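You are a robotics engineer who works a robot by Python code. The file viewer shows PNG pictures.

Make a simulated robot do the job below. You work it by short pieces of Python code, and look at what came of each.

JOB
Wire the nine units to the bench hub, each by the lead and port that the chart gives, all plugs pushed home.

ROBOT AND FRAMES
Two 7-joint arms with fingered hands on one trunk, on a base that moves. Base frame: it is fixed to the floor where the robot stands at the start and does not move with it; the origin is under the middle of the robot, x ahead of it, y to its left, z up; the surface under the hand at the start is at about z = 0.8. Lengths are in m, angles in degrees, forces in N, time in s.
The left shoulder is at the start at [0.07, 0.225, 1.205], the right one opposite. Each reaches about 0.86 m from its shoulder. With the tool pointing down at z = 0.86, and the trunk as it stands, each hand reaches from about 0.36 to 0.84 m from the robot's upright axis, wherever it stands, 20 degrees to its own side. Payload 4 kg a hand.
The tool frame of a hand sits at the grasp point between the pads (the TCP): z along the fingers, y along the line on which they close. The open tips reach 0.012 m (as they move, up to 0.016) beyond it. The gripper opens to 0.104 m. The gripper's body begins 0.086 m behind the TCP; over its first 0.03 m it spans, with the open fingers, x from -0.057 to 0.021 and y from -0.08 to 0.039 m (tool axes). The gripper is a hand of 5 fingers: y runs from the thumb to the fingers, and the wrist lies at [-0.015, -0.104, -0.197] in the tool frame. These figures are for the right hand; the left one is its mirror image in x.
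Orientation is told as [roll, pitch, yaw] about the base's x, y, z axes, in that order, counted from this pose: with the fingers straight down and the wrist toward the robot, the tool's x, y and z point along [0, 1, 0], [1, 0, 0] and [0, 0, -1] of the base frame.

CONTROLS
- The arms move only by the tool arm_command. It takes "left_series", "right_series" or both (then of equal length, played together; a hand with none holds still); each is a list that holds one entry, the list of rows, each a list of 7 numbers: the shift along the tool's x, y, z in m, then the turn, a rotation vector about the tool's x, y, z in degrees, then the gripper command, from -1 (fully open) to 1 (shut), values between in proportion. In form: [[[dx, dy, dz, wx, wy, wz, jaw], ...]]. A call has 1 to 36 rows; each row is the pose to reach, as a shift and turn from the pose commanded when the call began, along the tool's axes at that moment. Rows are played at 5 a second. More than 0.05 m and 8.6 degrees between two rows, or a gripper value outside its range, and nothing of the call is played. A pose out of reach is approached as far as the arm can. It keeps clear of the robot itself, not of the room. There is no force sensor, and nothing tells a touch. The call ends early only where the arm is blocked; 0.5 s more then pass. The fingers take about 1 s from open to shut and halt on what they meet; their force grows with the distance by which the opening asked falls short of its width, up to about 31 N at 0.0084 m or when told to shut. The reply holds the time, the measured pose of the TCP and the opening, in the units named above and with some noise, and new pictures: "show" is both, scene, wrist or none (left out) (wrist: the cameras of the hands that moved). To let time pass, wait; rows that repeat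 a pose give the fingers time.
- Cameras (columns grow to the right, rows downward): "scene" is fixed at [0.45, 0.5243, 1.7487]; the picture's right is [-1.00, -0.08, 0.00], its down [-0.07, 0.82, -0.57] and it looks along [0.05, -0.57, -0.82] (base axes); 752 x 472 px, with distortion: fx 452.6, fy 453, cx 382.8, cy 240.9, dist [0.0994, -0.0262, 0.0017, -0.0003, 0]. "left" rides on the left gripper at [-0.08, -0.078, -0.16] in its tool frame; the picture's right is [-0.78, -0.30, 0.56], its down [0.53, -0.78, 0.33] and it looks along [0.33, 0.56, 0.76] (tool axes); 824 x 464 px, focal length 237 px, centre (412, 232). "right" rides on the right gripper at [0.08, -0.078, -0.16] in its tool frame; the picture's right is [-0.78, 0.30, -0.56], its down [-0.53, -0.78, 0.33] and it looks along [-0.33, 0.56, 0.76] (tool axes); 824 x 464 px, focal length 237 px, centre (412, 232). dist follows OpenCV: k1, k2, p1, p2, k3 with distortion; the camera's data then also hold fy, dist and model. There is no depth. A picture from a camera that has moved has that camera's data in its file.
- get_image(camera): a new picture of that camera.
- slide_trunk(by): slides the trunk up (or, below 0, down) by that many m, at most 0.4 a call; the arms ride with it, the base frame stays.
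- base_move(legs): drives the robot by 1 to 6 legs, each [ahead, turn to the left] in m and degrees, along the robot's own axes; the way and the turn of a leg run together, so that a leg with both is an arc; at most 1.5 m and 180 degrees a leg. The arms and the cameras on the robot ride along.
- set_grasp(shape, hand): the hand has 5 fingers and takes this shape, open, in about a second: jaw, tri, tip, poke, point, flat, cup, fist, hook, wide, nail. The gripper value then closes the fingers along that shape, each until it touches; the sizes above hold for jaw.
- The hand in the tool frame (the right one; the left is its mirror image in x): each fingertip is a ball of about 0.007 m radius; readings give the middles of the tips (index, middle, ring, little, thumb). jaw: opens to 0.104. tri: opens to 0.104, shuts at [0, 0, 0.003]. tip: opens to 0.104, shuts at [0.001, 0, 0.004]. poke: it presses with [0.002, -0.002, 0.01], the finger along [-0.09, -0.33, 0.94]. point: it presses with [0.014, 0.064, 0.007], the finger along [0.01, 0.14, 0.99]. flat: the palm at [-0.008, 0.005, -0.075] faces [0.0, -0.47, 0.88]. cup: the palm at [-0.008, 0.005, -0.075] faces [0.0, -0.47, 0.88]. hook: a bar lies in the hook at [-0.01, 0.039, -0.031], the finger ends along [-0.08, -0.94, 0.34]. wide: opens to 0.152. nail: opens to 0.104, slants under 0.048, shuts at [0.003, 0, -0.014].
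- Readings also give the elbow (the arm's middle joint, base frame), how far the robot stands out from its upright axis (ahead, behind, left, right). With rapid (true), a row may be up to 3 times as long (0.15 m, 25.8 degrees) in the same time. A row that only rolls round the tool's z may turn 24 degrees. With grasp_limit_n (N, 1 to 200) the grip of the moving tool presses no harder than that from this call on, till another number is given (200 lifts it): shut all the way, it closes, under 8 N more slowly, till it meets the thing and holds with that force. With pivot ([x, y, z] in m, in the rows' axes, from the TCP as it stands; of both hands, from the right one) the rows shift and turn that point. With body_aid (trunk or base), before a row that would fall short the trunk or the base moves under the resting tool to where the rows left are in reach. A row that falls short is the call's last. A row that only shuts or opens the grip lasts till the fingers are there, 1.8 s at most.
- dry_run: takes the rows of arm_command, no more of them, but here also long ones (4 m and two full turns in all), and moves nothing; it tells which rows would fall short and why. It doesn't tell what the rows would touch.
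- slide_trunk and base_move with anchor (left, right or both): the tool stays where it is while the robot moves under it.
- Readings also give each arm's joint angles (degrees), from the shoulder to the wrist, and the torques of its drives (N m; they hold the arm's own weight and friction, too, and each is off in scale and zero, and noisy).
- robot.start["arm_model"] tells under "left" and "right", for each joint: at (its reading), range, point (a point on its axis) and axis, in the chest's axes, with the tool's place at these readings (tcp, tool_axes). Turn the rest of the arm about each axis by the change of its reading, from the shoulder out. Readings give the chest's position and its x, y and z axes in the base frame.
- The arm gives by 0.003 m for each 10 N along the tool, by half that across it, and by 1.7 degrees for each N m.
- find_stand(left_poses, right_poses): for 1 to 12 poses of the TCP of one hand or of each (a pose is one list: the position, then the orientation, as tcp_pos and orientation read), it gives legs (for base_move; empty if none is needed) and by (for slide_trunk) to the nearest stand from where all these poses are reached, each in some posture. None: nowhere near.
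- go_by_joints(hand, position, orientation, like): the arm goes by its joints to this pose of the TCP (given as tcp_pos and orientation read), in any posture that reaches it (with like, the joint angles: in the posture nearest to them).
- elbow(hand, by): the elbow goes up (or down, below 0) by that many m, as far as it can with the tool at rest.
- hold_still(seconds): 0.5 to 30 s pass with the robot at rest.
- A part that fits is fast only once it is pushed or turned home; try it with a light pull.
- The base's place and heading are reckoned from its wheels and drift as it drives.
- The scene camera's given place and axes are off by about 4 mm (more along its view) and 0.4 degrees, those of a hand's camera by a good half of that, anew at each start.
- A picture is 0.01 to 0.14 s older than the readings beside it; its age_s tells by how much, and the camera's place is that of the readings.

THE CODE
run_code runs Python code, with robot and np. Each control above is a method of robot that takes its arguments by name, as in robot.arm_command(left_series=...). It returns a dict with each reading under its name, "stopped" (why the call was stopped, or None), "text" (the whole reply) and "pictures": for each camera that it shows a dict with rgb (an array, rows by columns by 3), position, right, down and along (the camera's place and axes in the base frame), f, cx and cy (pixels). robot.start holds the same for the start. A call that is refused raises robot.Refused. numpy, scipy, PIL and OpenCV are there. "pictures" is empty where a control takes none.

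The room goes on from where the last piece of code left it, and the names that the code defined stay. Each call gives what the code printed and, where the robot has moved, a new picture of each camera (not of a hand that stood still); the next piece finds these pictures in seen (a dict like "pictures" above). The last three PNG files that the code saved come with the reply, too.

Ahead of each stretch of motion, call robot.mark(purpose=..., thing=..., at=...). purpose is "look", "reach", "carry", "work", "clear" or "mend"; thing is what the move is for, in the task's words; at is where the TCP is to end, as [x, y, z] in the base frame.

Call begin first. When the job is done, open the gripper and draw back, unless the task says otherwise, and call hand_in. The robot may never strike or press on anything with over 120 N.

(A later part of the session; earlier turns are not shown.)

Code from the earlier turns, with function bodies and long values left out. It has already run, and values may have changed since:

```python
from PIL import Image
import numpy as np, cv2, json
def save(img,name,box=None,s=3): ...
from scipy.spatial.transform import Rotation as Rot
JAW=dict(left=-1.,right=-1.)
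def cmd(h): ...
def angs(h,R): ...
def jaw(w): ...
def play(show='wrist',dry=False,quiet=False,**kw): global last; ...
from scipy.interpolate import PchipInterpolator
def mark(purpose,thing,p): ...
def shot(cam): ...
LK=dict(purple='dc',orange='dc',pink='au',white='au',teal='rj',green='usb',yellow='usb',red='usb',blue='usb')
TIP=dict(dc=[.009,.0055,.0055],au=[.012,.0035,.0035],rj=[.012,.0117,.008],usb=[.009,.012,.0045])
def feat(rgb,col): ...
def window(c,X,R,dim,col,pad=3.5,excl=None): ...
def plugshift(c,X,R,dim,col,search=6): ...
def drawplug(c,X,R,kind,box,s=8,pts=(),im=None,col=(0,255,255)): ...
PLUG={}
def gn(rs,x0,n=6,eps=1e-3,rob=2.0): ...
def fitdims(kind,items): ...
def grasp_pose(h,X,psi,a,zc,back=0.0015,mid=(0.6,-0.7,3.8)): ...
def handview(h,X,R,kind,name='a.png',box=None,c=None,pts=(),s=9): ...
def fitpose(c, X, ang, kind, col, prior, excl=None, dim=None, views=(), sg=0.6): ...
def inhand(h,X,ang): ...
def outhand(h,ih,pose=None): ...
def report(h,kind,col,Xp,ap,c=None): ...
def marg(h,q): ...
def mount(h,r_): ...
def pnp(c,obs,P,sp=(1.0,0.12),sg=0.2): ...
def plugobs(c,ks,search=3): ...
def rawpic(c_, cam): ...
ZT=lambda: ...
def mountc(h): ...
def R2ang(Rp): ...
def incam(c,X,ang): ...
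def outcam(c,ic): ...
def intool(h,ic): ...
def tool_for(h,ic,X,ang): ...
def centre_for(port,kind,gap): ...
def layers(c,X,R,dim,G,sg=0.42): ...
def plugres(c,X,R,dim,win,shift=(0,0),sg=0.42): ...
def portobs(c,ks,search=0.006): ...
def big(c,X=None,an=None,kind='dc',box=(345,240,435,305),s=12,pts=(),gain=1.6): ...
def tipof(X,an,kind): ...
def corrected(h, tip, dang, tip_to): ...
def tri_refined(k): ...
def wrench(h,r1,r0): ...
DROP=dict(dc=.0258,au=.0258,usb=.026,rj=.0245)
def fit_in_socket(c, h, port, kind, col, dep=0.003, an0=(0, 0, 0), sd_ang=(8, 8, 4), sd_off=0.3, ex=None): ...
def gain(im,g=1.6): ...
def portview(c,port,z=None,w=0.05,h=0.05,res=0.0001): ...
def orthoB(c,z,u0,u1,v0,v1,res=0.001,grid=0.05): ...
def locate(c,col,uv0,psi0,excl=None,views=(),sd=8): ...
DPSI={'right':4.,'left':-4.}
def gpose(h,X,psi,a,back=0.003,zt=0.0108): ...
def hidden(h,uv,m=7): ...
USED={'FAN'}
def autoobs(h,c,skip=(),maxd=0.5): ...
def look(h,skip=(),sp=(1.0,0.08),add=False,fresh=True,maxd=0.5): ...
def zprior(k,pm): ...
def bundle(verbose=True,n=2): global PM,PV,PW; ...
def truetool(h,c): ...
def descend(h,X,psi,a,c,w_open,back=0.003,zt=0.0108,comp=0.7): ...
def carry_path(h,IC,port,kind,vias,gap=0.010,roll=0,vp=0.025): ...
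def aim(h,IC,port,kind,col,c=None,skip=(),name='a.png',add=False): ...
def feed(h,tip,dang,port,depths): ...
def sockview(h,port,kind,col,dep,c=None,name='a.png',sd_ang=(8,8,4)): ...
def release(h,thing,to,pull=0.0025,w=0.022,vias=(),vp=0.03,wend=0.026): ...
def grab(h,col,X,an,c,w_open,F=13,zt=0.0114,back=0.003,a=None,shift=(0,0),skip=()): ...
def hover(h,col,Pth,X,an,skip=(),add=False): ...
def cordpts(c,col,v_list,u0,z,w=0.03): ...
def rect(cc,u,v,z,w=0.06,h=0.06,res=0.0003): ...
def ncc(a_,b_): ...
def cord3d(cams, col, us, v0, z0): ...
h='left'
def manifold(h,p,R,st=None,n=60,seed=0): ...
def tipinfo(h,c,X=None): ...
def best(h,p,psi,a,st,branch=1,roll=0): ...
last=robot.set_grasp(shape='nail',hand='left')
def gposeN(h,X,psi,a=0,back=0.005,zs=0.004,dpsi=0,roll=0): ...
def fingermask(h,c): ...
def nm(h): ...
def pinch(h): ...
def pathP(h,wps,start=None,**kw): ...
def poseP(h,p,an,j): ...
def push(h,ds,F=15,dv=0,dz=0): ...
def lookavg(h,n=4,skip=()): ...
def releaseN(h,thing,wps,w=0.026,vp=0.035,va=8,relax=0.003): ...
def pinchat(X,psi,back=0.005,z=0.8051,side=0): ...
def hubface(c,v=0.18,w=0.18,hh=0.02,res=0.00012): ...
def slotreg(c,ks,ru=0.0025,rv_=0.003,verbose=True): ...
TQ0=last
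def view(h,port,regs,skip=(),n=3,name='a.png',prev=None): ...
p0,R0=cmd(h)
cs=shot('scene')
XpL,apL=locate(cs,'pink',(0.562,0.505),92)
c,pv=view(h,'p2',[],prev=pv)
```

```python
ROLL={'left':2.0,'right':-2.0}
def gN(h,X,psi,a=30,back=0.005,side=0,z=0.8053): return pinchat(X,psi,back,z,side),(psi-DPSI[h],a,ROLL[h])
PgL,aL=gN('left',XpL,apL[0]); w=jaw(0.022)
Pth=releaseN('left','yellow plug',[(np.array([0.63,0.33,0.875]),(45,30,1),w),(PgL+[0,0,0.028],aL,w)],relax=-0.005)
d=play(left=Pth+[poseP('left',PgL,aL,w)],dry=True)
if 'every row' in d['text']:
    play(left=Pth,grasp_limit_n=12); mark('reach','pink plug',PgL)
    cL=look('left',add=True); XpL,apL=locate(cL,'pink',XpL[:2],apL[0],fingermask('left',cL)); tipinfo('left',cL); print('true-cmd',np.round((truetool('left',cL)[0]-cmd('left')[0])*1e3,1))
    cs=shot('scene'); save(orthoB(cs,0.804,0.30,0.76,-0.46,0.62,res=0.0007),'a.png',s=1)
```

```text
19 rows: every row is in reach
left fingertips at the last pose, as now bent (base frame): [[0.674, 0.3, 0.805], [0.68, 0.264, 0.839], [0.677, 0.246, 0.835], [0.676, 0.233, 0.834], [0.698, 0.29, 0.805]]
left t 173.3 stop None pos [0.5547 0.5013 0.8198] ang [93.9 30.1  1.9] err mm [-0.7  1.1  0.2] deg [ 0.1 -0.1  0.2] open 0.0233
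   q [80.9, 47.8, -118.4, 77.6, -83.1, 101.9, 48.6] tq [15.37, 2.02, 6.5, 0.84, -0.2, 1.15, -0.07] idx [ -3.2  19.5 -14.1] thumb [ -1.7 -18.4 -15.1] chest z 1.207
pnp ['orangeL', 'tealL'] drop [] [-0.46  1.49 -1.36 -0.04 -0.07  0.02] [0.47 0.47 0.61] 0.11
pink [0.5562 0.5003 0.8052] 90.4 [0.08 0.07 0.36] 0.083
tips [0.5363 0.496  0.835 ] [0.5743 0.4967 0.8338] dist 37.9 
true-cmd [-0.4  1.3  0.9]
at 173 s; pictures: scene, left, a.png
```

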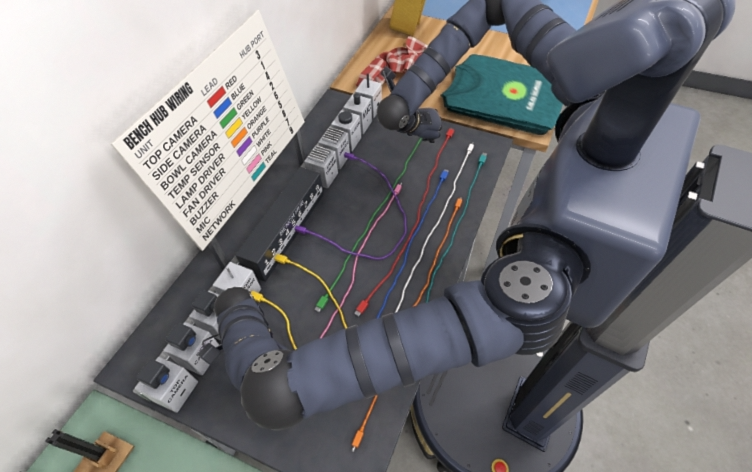

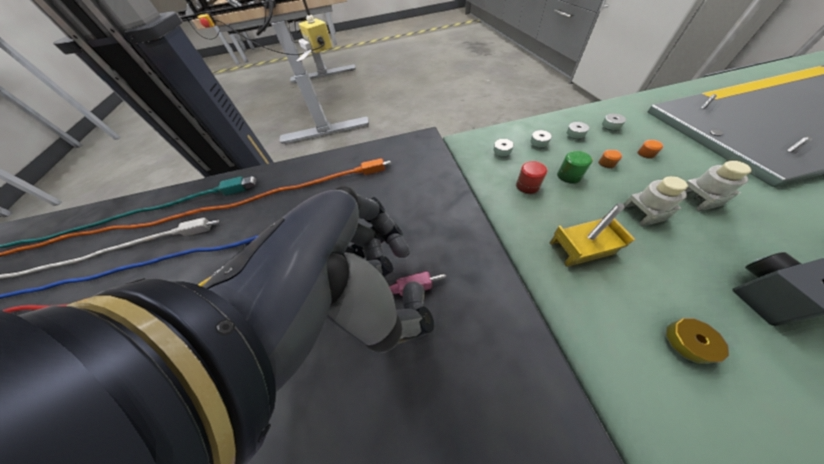

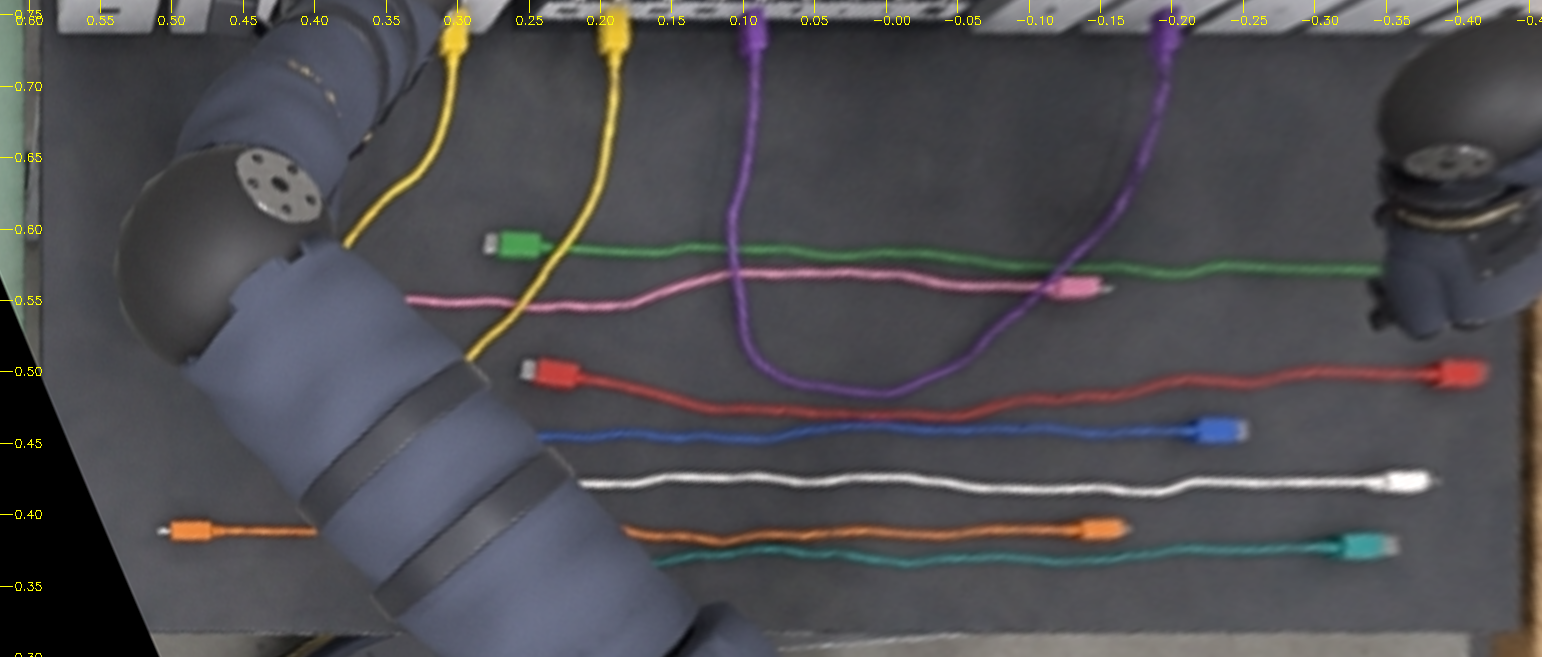

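```python
h='right'
XpR,apR=locate(cs,'pink',(0.559,-0.131),-89)
mark('reach','pink plug',XpR)
last=robot.set_grasp(shape='nail',hand='right'); JAW[h]=-1.0
PgR,aR=gN(h,XpR,apR[0],back=-0.005,side=-0.003); w=jaw(0.023)
Pth=pathP(h,[(np.array([0.555,-0.19,0.885]),(-78,29,-1),jaw(0.04)),(PgR+[0,0,0.028],aR,w)],vp=0.03,va=8)
d=play(right=Pth+[poseP(h,PgR,aR,w)],dry=True)
if 'every row' in d['text']:
    play(right=Pth); cR=look(h,add=True); XpR,apR=locate(cR,'pink',XpR[:2],apR[0],fingermask(h,cR)); tipinfo(h,cR); print('true-cmd',np.round((truetool(h,cR)[0]-cmd(h)[0])*1e3,1))
    Image.fromarray(big(cR,XpR,apR,'au',box=(340,215,475,345),s=8)).save('a.png')
    save(orthoB(cR,0.804,0.50,0.62,-0.20,-0.06,res=0.00015,grid=0.02),'b.png',s=1)
```

```text
pink [ 0.5576 -0.1302  0.8052] -92.2 [0.54 0.24 1.01] 0.106
9 rows: every row is in reach
right fingertips at the last pose, as now bent (base frame): [[0.429, -0.284, 0.792], [0.501, -0.281, 0.828], [0.511, -0.266, 0.828], [0.517, -0.254, 0.827], [0.537, -0.332, 0.788]]
right t 176.4 stop None pos [ 0.5521 -0.1414  0.8183] ang [-95.7  30.   -1.8] err mm [-1.3 -1.3 -1.3] deg [-0.  -0.2  0.1] open 0.0247
   q [78.7, 14.1, -115.9, 64.3, -72.6, 104.9, 60.3] tq [16.89, 0.4, 7.18, 0.63, 0.3, 0.58, -0.07] idx [  3.5  17.5 -14.2] thumb [  1.7 -20.9 -14.2] chest z 1.2084
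pnp ['greenR', 'redR', 'blueR', 'orangeR', 'tealR'] drop [] [-0.91 -0.62  0.31 -0.09  0.    0.09] [0.38 0.37 0.29] 0.21
pink [ 0.5576 -0.1311  0.8052] -91.7 [0.08 0.06 0.37] 0.095
tips [ 0.5357 -0.135   0.8331] [ 0.574  -0.1372  0.831 ] dist 38.4 
true-cmd [-1.1 -0.6 -1.1]
at 176 s; pictures: scene, right, a.png, b.png
```

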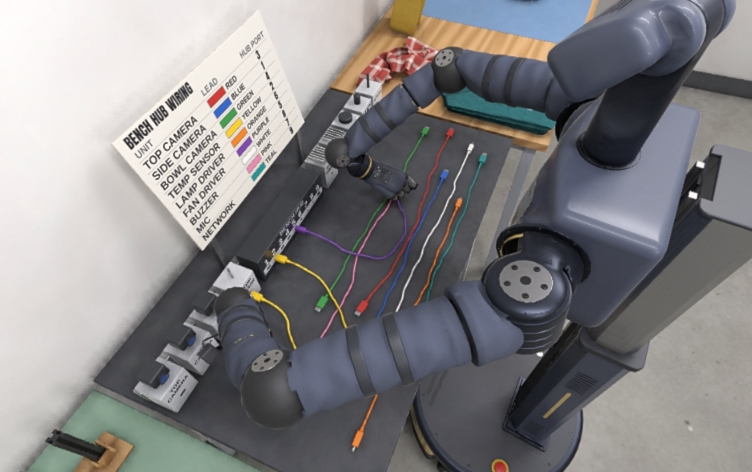

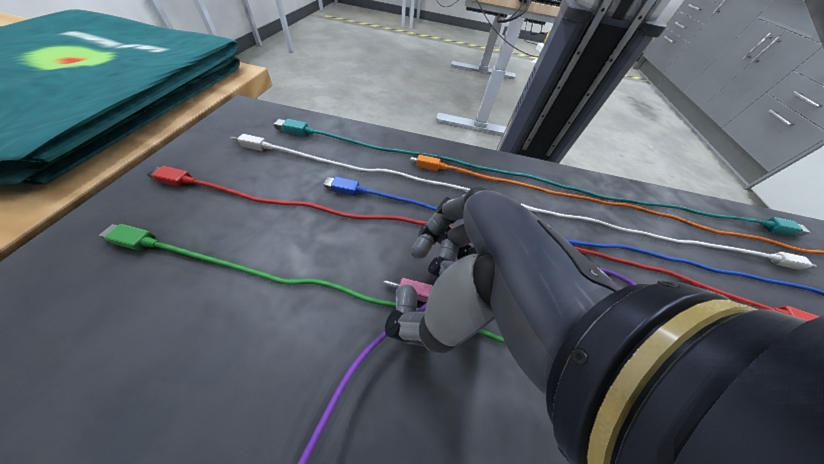

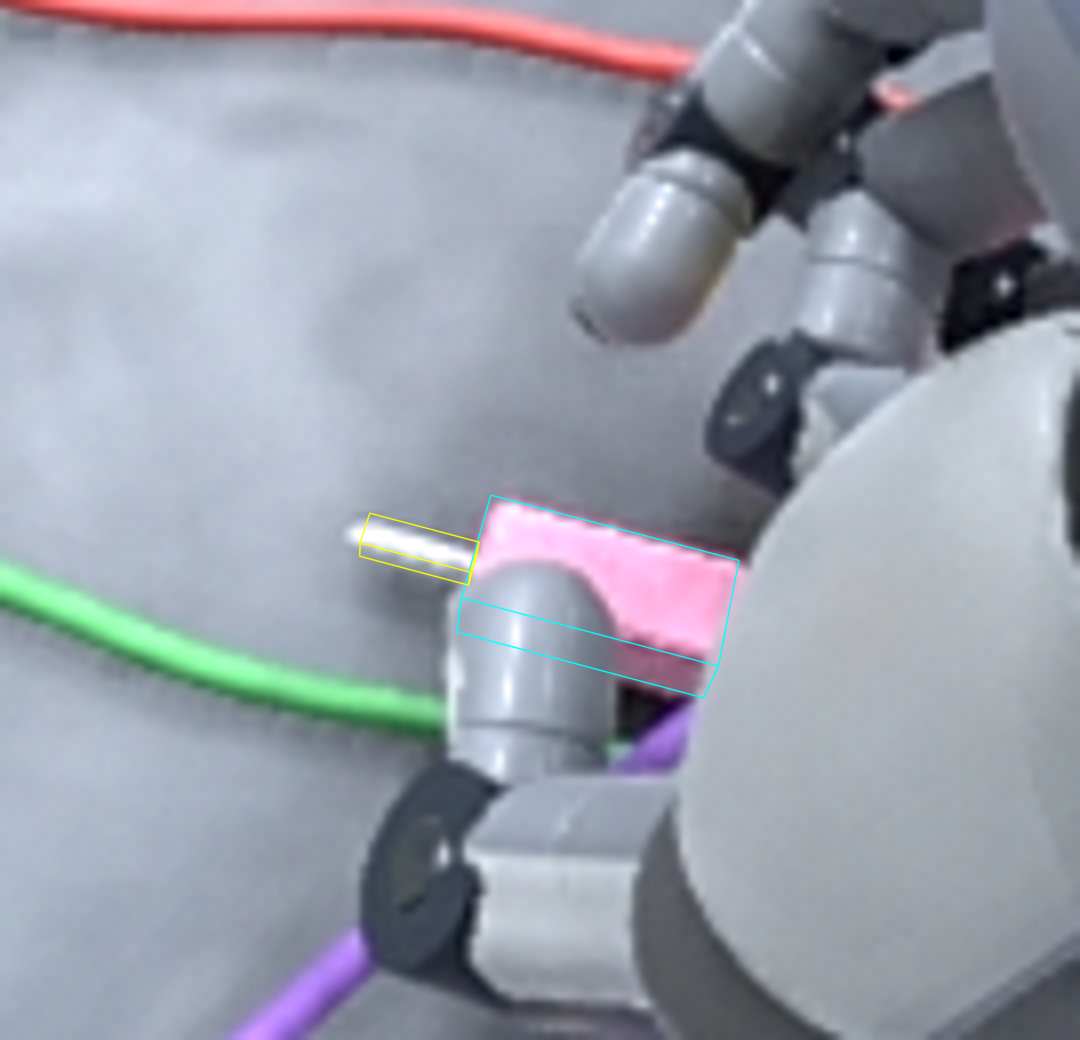

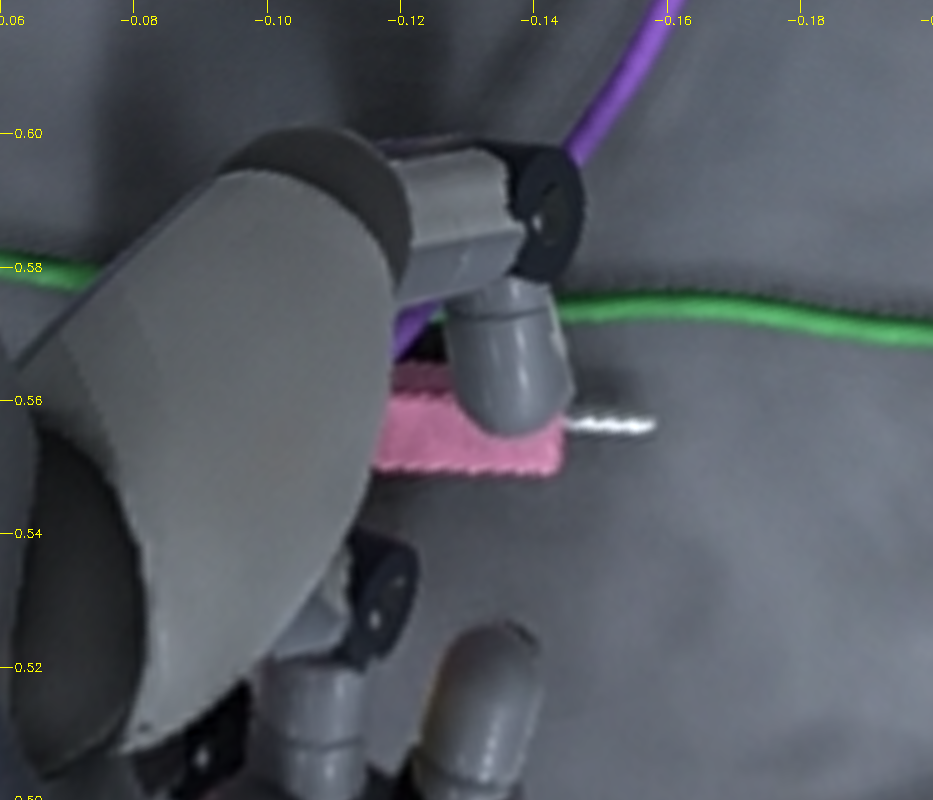

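```python
TIP['au'][0]=0.0135
def comp(h,c,k=0.7): e=truetool(h,c)[0]-cmd(h)[0]; e[2]=0; return -k*e
TQ0=last
PgL,aL=gN('left',XpL,apL[0],back=0.006); PgL=PgL+comp('left',cL); wL=jaw(0.022); wR=jaw(0.023)
P0=pinch('right'); Pa=np.array([P0[0]-0.002,P0[1],0.8105]); Pb=np.array([Pa[0]-0.014,Pa[1]+0.009,0.8058]); aR=(-94.5,30,-2)
PR=pathP('right',[(Pa,aR,wR)],vp=0.014)+[poseP('right',(Pa*2+Pb)/3,aR,wR),poseP('right',(Pa+2*Pb)/3,aR,wR),poseP('right',Pb,aR,wR),poseP('right',Pb,aR,wR)]
PL=pathP('left',[(PgL+[0,0,0.003],aL,wL)],vp=0.012)+[poseP('left',PgL,aL,wL)]
play(left=PL,right=PR)
cR=look('right'); XpR,apR=locate(cR,'pink',(0.546,-0.131),-95,fingermask('right',cR)); tipinfo('right',cR,XpR); print(wrench('right',last,TQ0)[0])
cL=look('left'); XpL,apL=locate(cL,'pink',XpL[:2],apL[0],fingermask('left',cL)); tipinfo('left',cL,XpL); print(wrench('left',last,TQ0)[0])
BOX={'left':(374,228,464,302),'right':(360,228,450,302)}
Image.fromarray(np.hstack([big(cL,XpL,apL,'au',box=BOX['left'],s=10),big(cR,XpR,apR,'au',box=BOX['right'],s=10)])).save('a.png')
```

```text
left t 178.5 stop None pos [0.5573 0.4973 0.7943] ang [93.7 30.   1.8] err mm [ 1.6 -1.2  2.7] deg [ 0.  -0.2 -0.1] open 0.0224
   q [77.4, 45.2, -118.4, 73.6, -83.6, 99.3, 47.5] tq [13.35, 4.71, 5.09, 1.73, -0.02, 0.2, -0.22] idx [ -3.2  19.5 -14.1] thumb [ -3.3 -18.1 -14.2] chest z 1.2068
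right t 178.5 stop None pos [ 0.5402 -0.1319  0.7969] ang [-94.7  30.   -1.4] err mm [ 2.7 -0.8  4.8] deg [-0.  -0.6 -0.2] open 0.0245
   q [76.3, 13.3, -116.6, 65.0, -74.1, 102.6, 61.5] tq [11.16, -1.35, 5.96, 2.46, 1.98, -0.44, -0.33] idx [  3.4  19.6 -13.2] thumb [  3.5 -20.3 -14.4] chest z 1.2068
pnp ['redR', 'blueR', 'orangeR', 'tealR'] drop ['greenR'] [ 0.15 -0.51  0.05 -0.   -0.01  0.03] [0.34 0.35 0.34] 0.13
pink [ 0.5453 -0.1283  0.8052] -113.2 [0.05 0.04 0.25] 0.08
tips [ 0.5203 -0.1279  0.8091] [ 0.5601 -0.1307  0.8091] dist 39.9 above plug centre 3.9 4.0
[ 7.3 -3.7  8.2]
pnp ['orangeL', 'tealL'] drop [] [ 0.53  0.73 -1.44 -0.01 -0.04  0.02] [0.44 0.45 0.57] 0.1
pink [0.5559 0.5    0.8052] 90.9 [0.06 0.04 0.26] 0.067
tips [0.5378 0.4927 0.8099] [0.5753 0.4952 0.8089] dist 37.6 above plug centre 4.7 3.7
[ 1.7 -1.7  8.3]
at 179 s; pictures: scene, right, left, a.png
```

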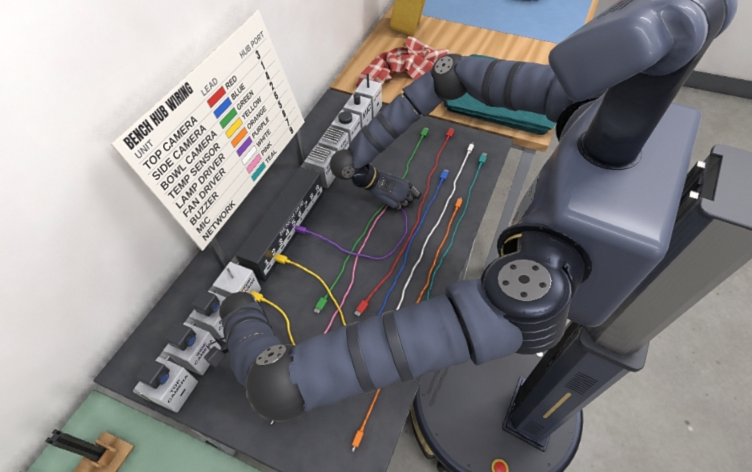

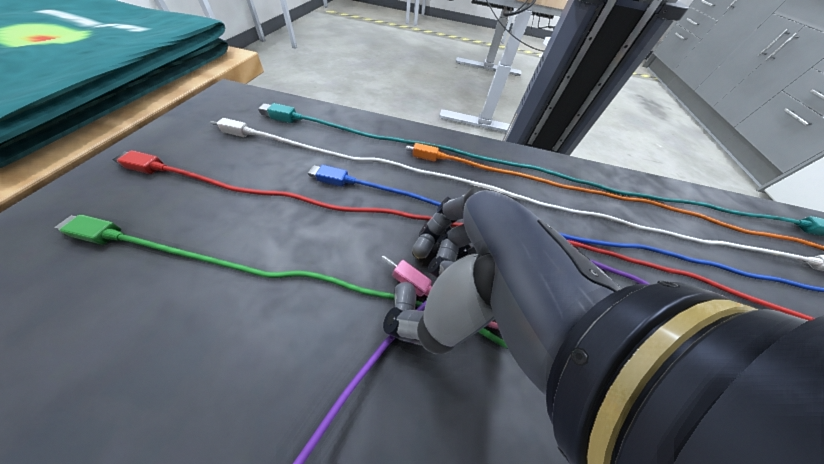

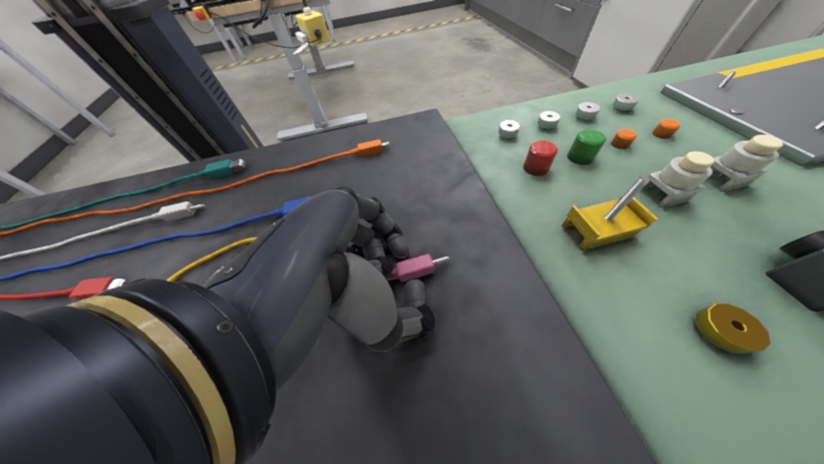

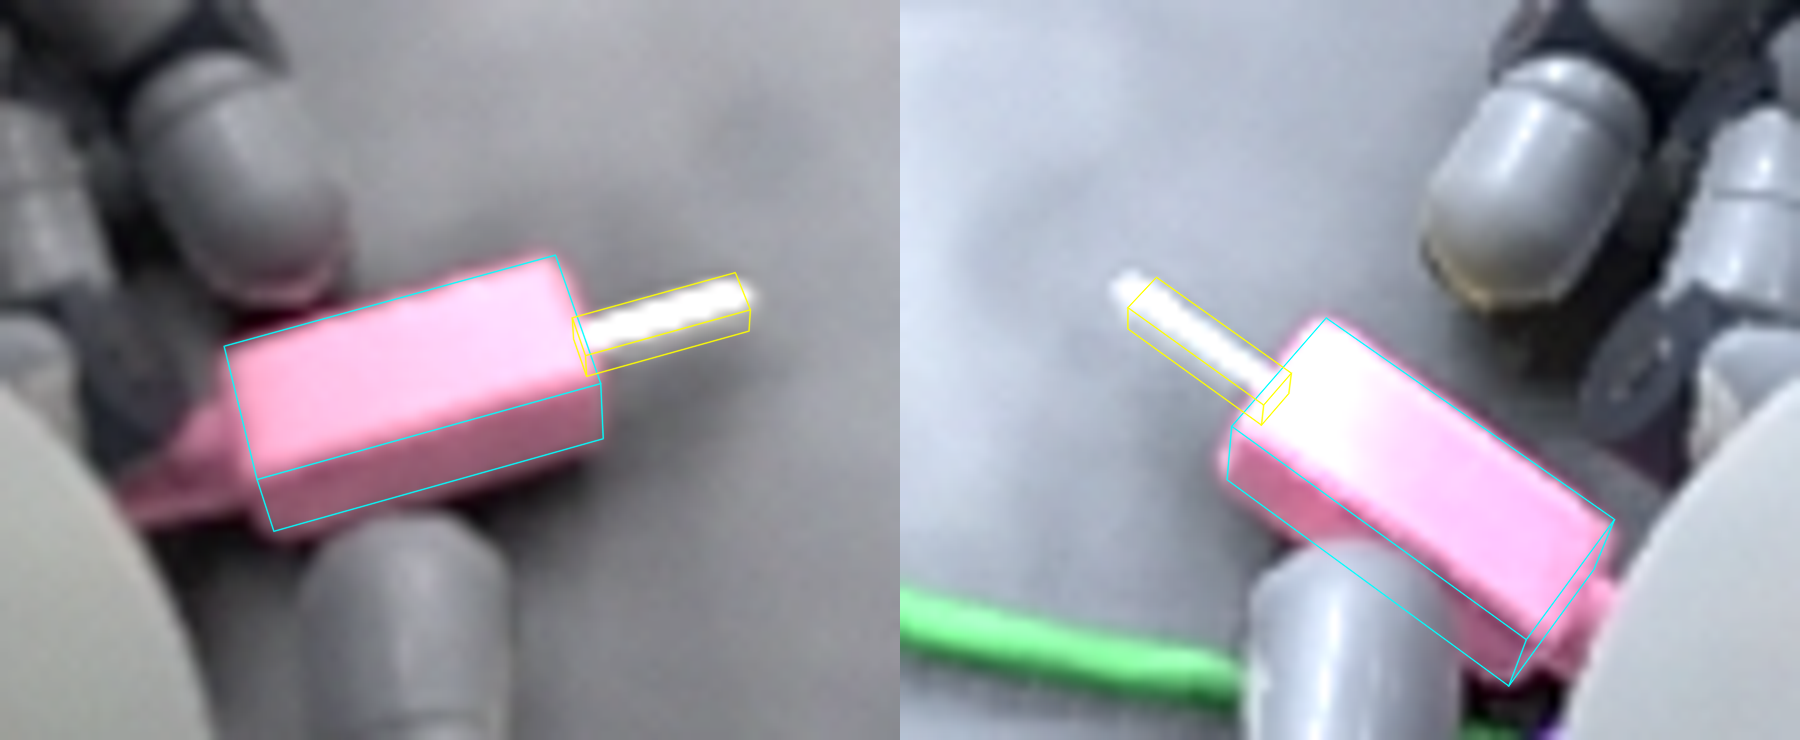

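```python
P0=pinch('right'); a2=(-106,30,-2); Pc=np.array([0.5335,-0.1205,0.8055]); wR=jaw(0.021)
PR=[poseP('right',[P0[0]+0.002,P0[1],0.8125],aR,wR),poseP('right',[Pc[0]+0.002,Pc[1]-0.001,0.8125],(-101,30,-2),wR),poseP('right',Pc+[0,0,0.005],a2,wR),poseP('right',Pc,a2,wR),poseP('right',Pc,a2,wR)]
play(right=PR)
cR=look('right',skip=('greenR',)); XpR,apR=locate(cR,'pink',(0.539,-0.127),-113,fingermask('right',cR)); tipinfo('right',cR,XpR); print(wrench('right',last,TQ0)[0])
Image.fromarray(big(cR,XpR,apR,'au',box=(350,218,460,322),s=9)).save('a.png')
PLUG['greenR']['moved']=True
```

```text
right t 180.0 stop None pos [ 0.5318 -0.1255  0.795 ] ang [-106.    29.9   -1.5] err mm [ 0.2 -0.2  3.2] deg [-0.  -0.5  0. ] open 0.022
   q [74.8, 14.6, -114.0, 62.2, -69.3, 101.6, 67.6] tq [14.02, 0.49, 5.65, 1.02, 0.48, 0.02, -0.13] idx [  3.5  17.3 -14.2] thumb [  2.6 -19.  -15.6] chest z 1.207
pnp ['redR', 'blueR', 'orangeR', 'tealR'] drop [] [ 0.42 -0.66  0.98 -0.01  0.01  0.05] [0.29 0.34 0.33] 0.15
pink [ 0.5358 -0.1218  0.8052] -128.2 [0.06 0.05 0.26] 0.079
tips [ 0.5163 -0.117   0.8083] [ 0.5516 -0.1255  0.808 ] dist 36.3 above plug centre 3.1 2.8
[2.8 0.3 5.7]
at 180 s; pictures: scene, right, a.png
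```

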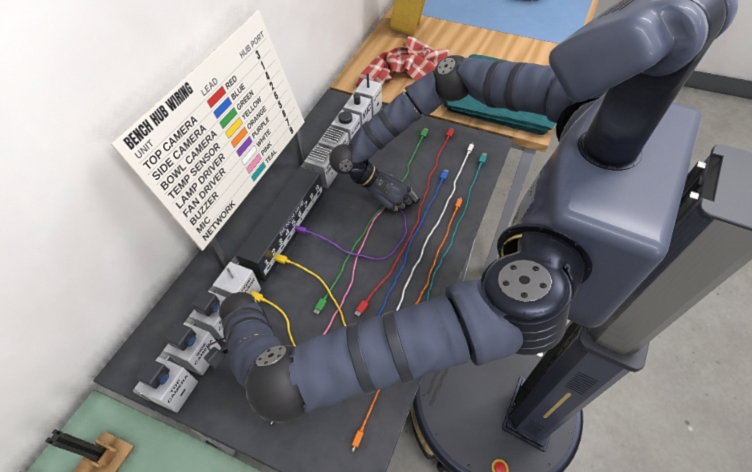

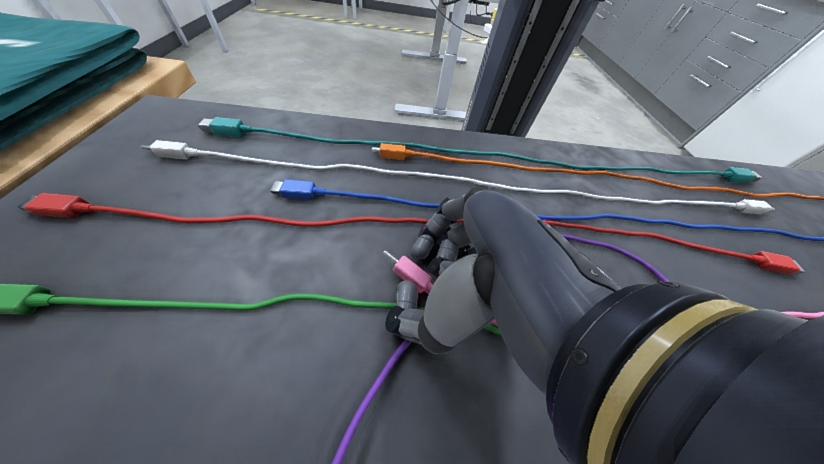

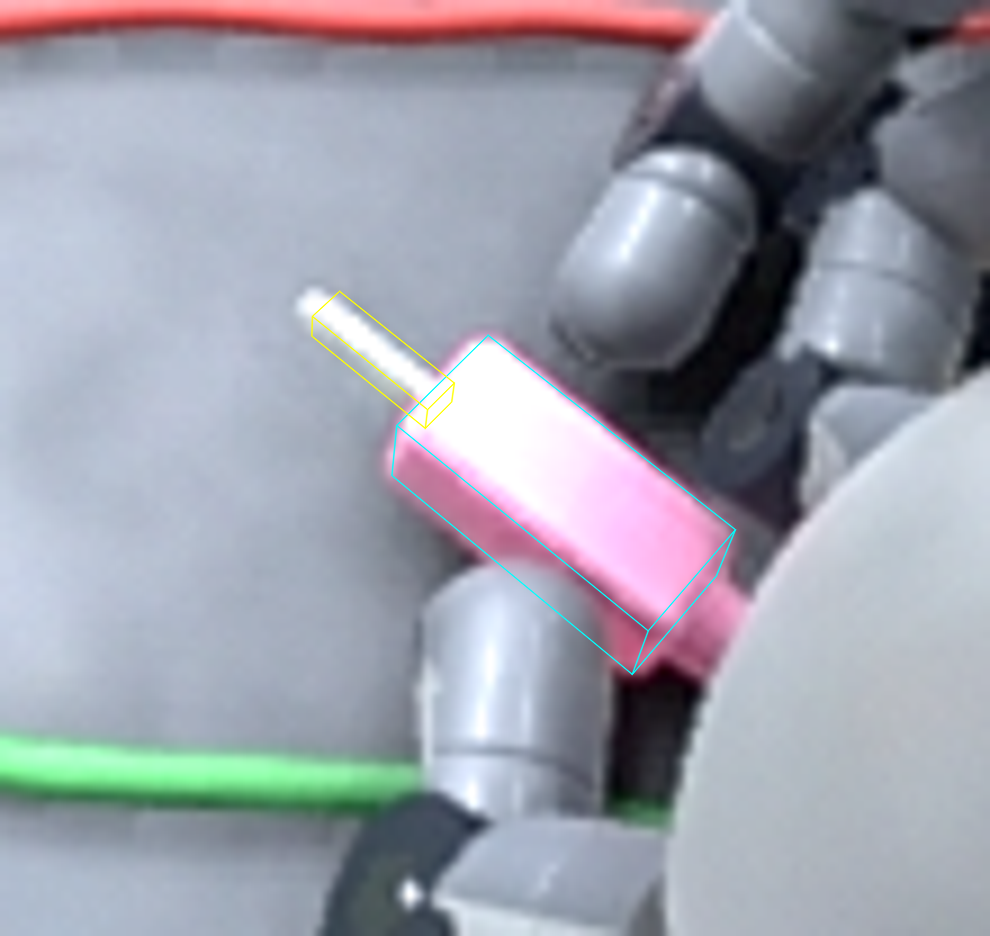

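```python
a3=(-123,30,-2); Pd=pinchat(XpR,apR[0],0.005,0.8055); wR=jaw(0.020); P0=pinch('right')
PR=[poseP('right',(P0*2+Pd)/3+[0,0,0.003],(-111.7,30,-2),wR),poseP('right',(P0+2*Pd)/3+[0,0,0.003],(-117.3,30,-2),wR),poseP('right',Pd,a3,wR),poseP('right',Pd,a3,1.0)]
p0,R0=cmd('left'); PL=[(p0,R0,JAW['left'])]*3+[(p0,R0,1.0)]
d=play(left=PL,right=PR,dry=True)
if 'every row' in d['text']:
    play(left=PL,right=PR,grasp_limit_n=12)
    def inhand(h,col,X,an,skip=(),c=None):
        kind=LK[col]; c=c or look(h,skip=skip); c,o=report(h,kind,col,X,an,c); tipinfo(h,c,o[0][0]); IC=incam(c,*o[0])
        print(h,'in tool',np.round(intool(h,IC)[0]*1e3,1),'yaw rel',round(o[0][1][0]-angs(h,truetool(h,c)[1])[0],1),'true-cmd',np.round((truetool(h,c)[0]-cmd(h)[0])*1e3,1))
        return c,o,IC,np.vstack([big(c,box=BOX[h],s=9),big(c,*o[0],kind,box=BOX[h],s=9)])
    cL,oL,ICL,iL=inhand('left','pink',XpL,apL); cR,oR,ICR,iR=inhand('right','pink',XpR,(-122,0,0))
    Image.fromarray(np.hstack([iL,iR])).save('a.png')
```

```text
4 rows: every row is in reach
left fingertips at the last pose, as now bent (base frame): [[0.666, 0.299, 0.806], [0.683, 0.267, 0.828], [0.681, 0.248, 0.828], [0.679, 0.236, 0.827], [0.703, 0.288, 0.805]]
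right fingertips at the last pose, as now bent (base frame): [[0.465, -0.268, 0.806], [0.5, -0.269, 0.828], [0.516, -0.26, 0.827], [0.527, -0.252, 0.827], [0.489, -0.297, 0.806]]
left t 182.3 stop None pos [0.5563 0.4969 0.7941] ang [93.8 29.9  1.9] err mm [ 0.6 -1.6  2.5] deg [-0.1 -0.1 -0. ] open 0.0062
   q [77.4, 45.2, -118.4, 73.4, -83.5, 99.4, 47.3] tq [13.67, 3.24, 4.94, 1.63, 0.0, 0.55, -0.22] idx [ -4.5   9.2 -14.2] thumb [ -3.5 -14.1 -14.9] chest z 1.2086
right t 182.3 stop None pos [ 0.5374 -0.1221  0.7924] ang [-123.1   29.8   -1.9] err mm [ 1.7 -0.2  0.6] deg [ 0.1 -0.2 -0.1] open 0.0078
   q [73.0, 16.8, -110.3, 56.0, -62.7, 100.0, 74.8] tq [13.48, -0.34, 5.15, 0.5, 0.43, 0.12, -0.1] idx [  3.8  10.1 -13.9] thumb [  2.8 -12.7 -16. ] chest z 1.2086
pnp ['orangeL', 'tealL'] drop [] [ 1.09  1.13 -1.5  -0.02 -0.02  0.02] [0.45 0.46 0.58] 0.12
pred [0.5559 0.5    0.8052] [90.9  0.  -0. ]
   [0.558  0.5008 0.8052] [88.8, 0.0, -0.0] [0.1 0.  0.  0.3 0.  0. ] 0.074
   [0.5559 0.5009 0.8012] [90.9, -2.7, -0.0] [0.1 0.  0.1 0.  0.5 0. ] 0.088
   [0.5606 0.5004 0.8097] [88.5, 0.4, -5.2] [0.1 0.4 0.8 0.6 1.1 0.8] 0.063
tips [0.5479 0.4952 0.8096] [0.5712 0.4956 0.8089] dist 23.3 above plug centre 4.4 3.7
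left in tool [-6.7 -1.4 -8.3] yaw rel -5.0 true-cmd [0.6 0.5 3.1]
pnp ['blueR', 'orangeR', 'tealR'] drop [] [-0.1  -0.25  0.04 -0.05 -0.03  0.06] [0.31 0.35 0.42] 0.23
pred [ 0.5358 -0.1218  0.8052] [-122    0    0]
   [ 0.5368 -0.1211  0.8052] [-127.7, -0.0, 0.0] [0.1 0.  0.  0.3 0.  0. ] 0.078
   [ 0.5361 -0.1213  0.8044] [-122.0, 10.6, 0.0] [0.1 0.  0.1 0.  0.5 0. ] 0.081
   [ 0.5402 -0.1227  0.8118] [-125.4, 4.4, 4.3] [0.1 0.4 0.7 0.6 1.1 1. ] 0.056
tips [ 0.5303 -0.1143  0.8077] [ 0.5505 -0.1251  0.8082] dist 22.9 above plug centre 2.5 3.0
right in tool [  4.6   0.8 -11. ] yaw rel -4.6 true-cmd [ 0.7 -0.6  1.5]
at 182 s; pictures: scene, right, left, a.png
```

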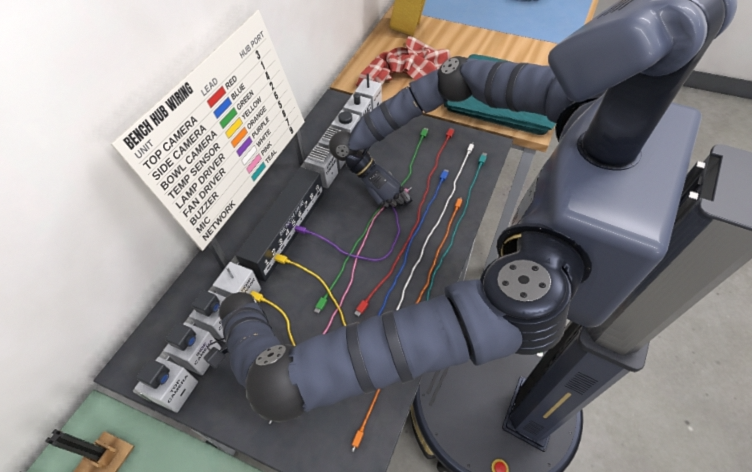

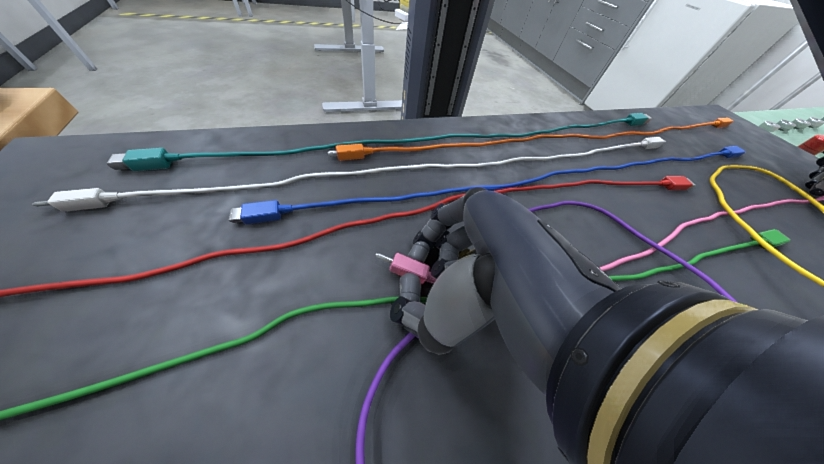

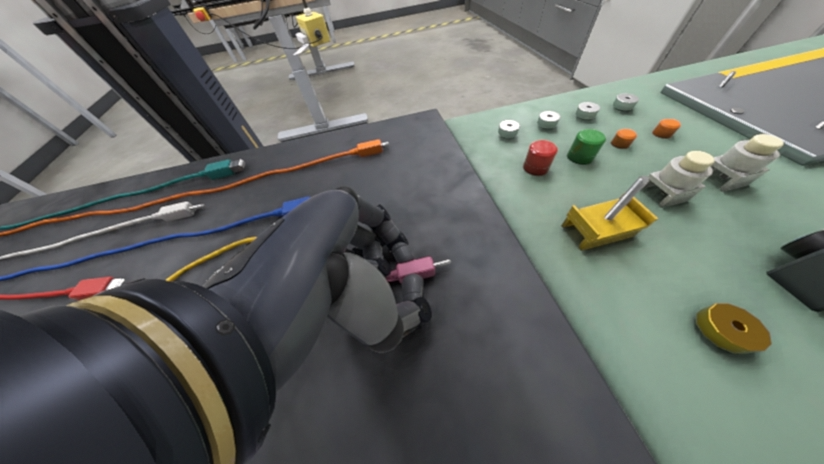

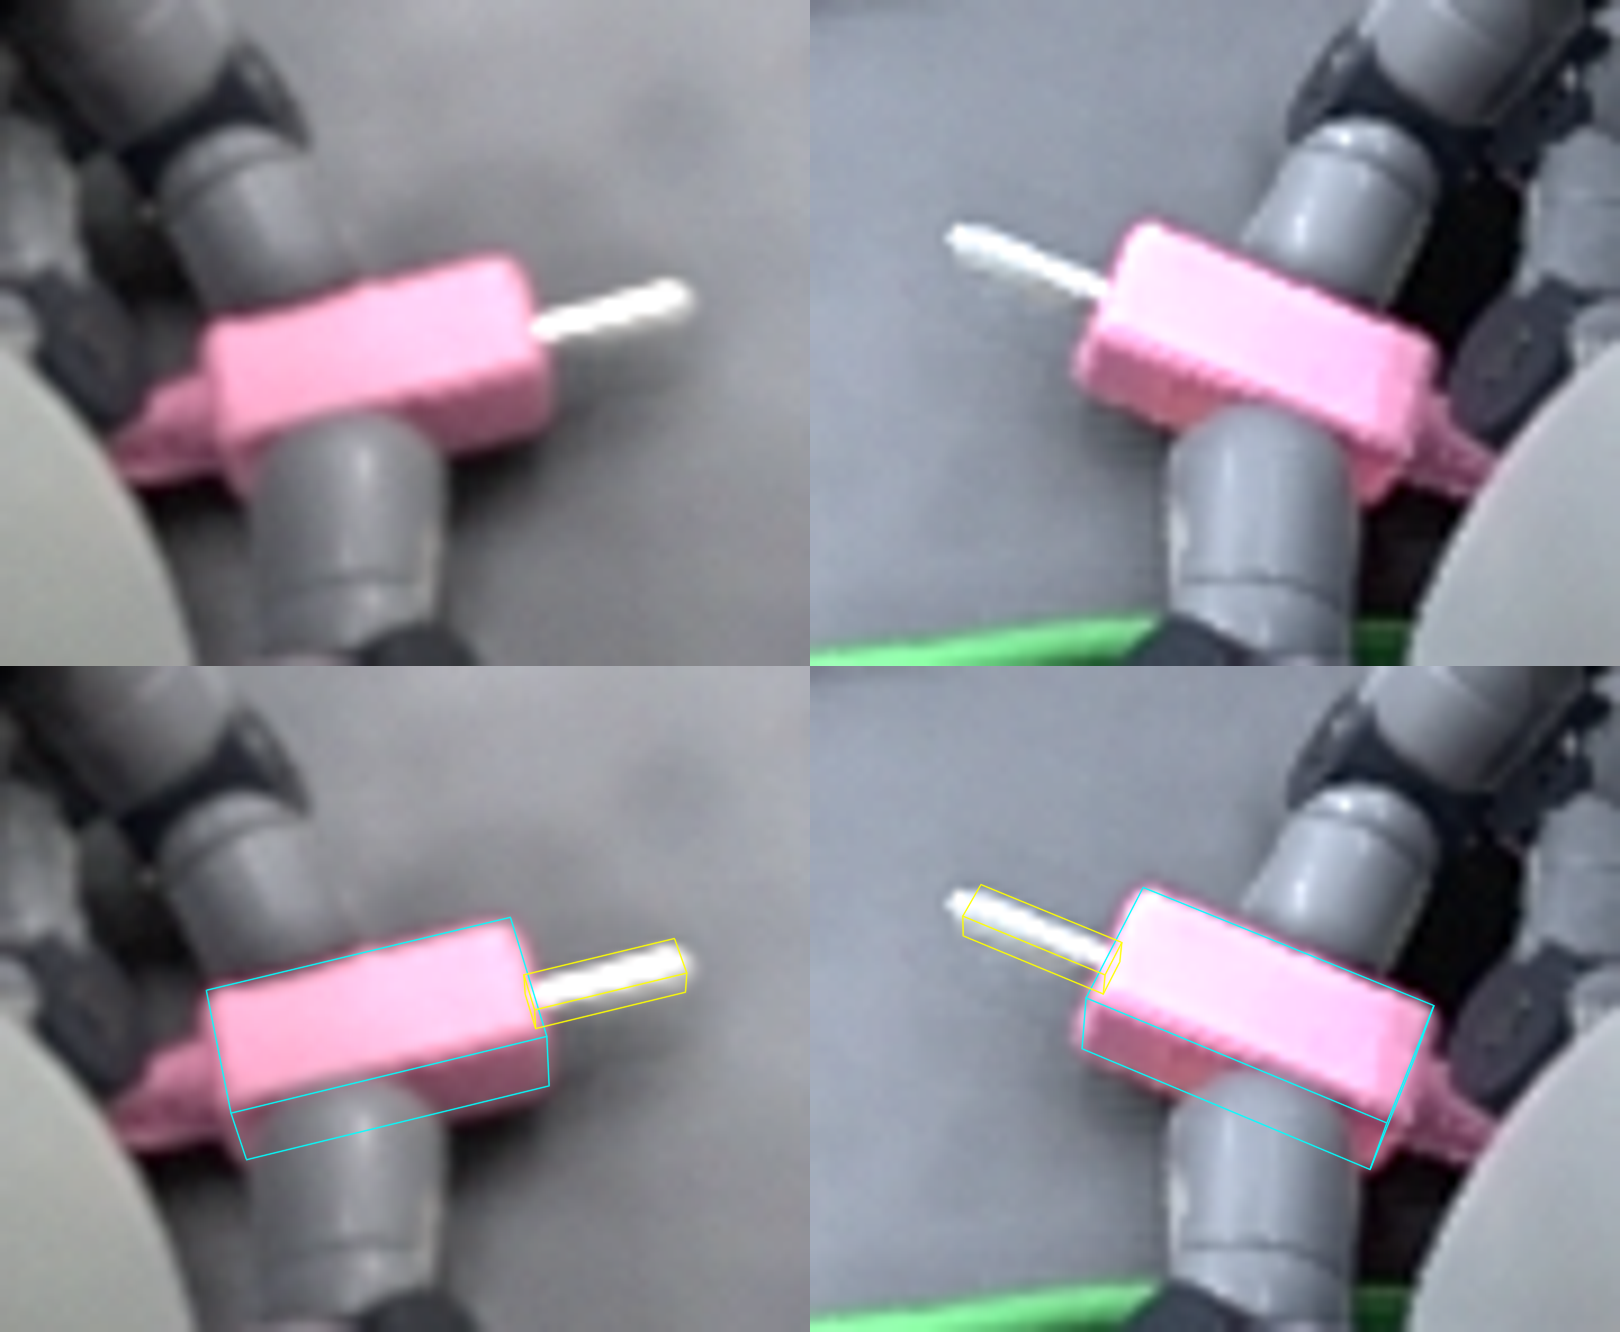

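```python
DROP['au']=0.0254; DROP['dc']=0.0254
def refIC(h,c,o,col,z):
    X_,an_,sd,rms=fitpose(c,np.r_[o[0][0][:2],z],(o[0][1][0],0,0),LK[col],col,[5,5,0.01,10,0.01,0.01],fingermask(h,c)); IC=incam(c,X_,an_); print(h,'in tool',np.round(intool(h,IC)[0]*1e3,1)); return IC
ICL=refIC('left',cL,oL,'pink',0.8064); ICR=refIC('right',cR,oR,'pink',0.8058); REF={'left':cL,'right':cR}
def path2(W,vp=0.033,va=7.0,starts=None):
    # W: {hand: [(pinch pos,(psi,a,roll),jaw),...]} with the same number of waypoints; one clock for both hands
    K={}; seg=0.5; S0={}
    for h,wps in W.items():
        s=starts[h] if starts else (*cmd(h),JAW[h]); S0[h]=s
        k=np.array([np.r_[s[0]+s[1]@nm(h),angs(h,s[1]),s[2]]]+[np.r_[p,(list(a_)+[0])[:3],j] for p,a_,j in wps],float); k[0,3]+=360*np.round((k[1,3]-k[0,3])/360); K[h]=k
        seg=np.maximum(seg,np.maximum(np.linalg.norm(np.diff(k[:,:3],axis=0),axis=1)/vp,np.linalg.norm(np.diff(k[:,3:6],axis=0),axis=1)/va))
    s_=np.r_[0,np.cumsum(seg)]; n=max(2,int(np.ceil(s_[-1]+1.5)))
    while True:
        w=np.minimum(1,np.minimum((np.arange(n)+1)/2.2,(n-np.arange(n))/2.8)); t=np.cumsum(w)/w.sum()*s_[-1]; out={}; ok=True
        for h,k in K.items():
            Y=PchipInterpolator(s_,k)(t) if len(k)>2 else k[0]+np.outer(t/s_[-1],k[1]-k[0])
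            out[h]=[poseP(h,y[:3],y[3:6],float(np.clip(y[6],-1,1))) for y in Y]; al=[S0[h]]+out[h]
            ok&=all(np.linalg.norm(b[0]-a_[0])<0.048 and Rot.from_matrix(a_[1].T@b[1]).magnitude()<np.radians(8.4) for a_,b in zip(al,al[1:]))
        if ok: return out
        n+=1
def span(P): return np.round([np.linalg.norm(l[0]+l[1]@nm('left')-r[0]-r[1]@nm('right')) for l,r in zip(P['left'],P['right'])],3)
print(np.linalg.norm(pinch('left')-pinch('right')))
mark('carry','pink lead',(0.43,0.13,0.86))
P=path2({'left':[(np.array([0.548,0.475,0.832]),(93,30,2),1),(np.array([0.43,0.43,0.862]),(92,30,2),1)],
         'right':[(np.array([0.525,-0.135,0.828]),(-110,30,-2),1),(np.array([0.43,-0.178,0.862]),(-92,30,-2),1)]},vp=0.022)
print(span(P)); d=play(**P,dry=True)
if 'every row' in d['text']:
    play(**P)
    cs=shot('scene'); save(orthoB(cs,0.804,0.30,0.76,-0.46,0.62,res=0.0007),'a.png',s=1)
    cL=shot('left'); cR=shot('right')
    Image.fromarray(np.vstack([np.hstack([big(REF[h],box=BOX[h],s=8) for h in('left','right')]),np.hstack([big(cL,box=BOX['left'],s=8),big(cR,box=BOX['right'],s=8)])])).save('b.png')
```

```text
left in tool [-7.2 -2.  -9.4]
right in tool [  4.8   0.5 -11.5]
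0.6115487481136656
[0.611 0.611 0.61  0.61  0.609 0.609 0.609 0.608 0.608 0.608]
10 rows: every row is in reach
left fingertips at the last pose, as now bent (base frame): [[0.536, 0.277, 0.862], [0.541, 0.243, 0.89], [0.539, 0.225, 0.889], [0.537, 0.214, 0.889], [0.557, 0.27, 0.863]]
right fingertips at the last pose, as now bent (base frame): [[0.344, -0.303, 0.863], [0.369, -0.279, 0.89], [0.378, -0.264, 0.888], [0.383, -0.252, 0.888], [0.367, -0.309, 0.863]]
left t 184.9 stop None pos [0.4287 0.436  0.8498] ang [91.8 30.1  1.7] err mm [-0.6  0.9  1.5] deg [ 0.1 -0.3 -0.2] open 0.0058
   q [82.3, 56.4, -118.6, 112.4, -82.6, 100.1, 74.3] tq [11.6, 2.11, 6.78, 3.99, 0.22, 0.87, -0.02] idx [ -4.5   9.2 -14.2] thumb [ -2.9 -12.6 -15.1] chest z 1.2066
right t 184.9 stop None pos [ 0.4291 -0.1814  0.8482] ang [-92.3  30.1  -1.9] err mm [-0.3  1.7 -0.1] deg [-0.1 -0.1 -0.3] open 0.0066
   q [84.3, 32.5, -119.5, 102.9, -74.7, 98.7, 76.5] tq [13.22, 0.57, 7.86, 1.42, 0.87, 0.67, -0.06] idx [  3.1  10.3 -12.9] thumb [  2.3 -13.4 -15.1] chest z 1.2066
at 185 s; pictures: scene, right, left, a.png, b.png
```

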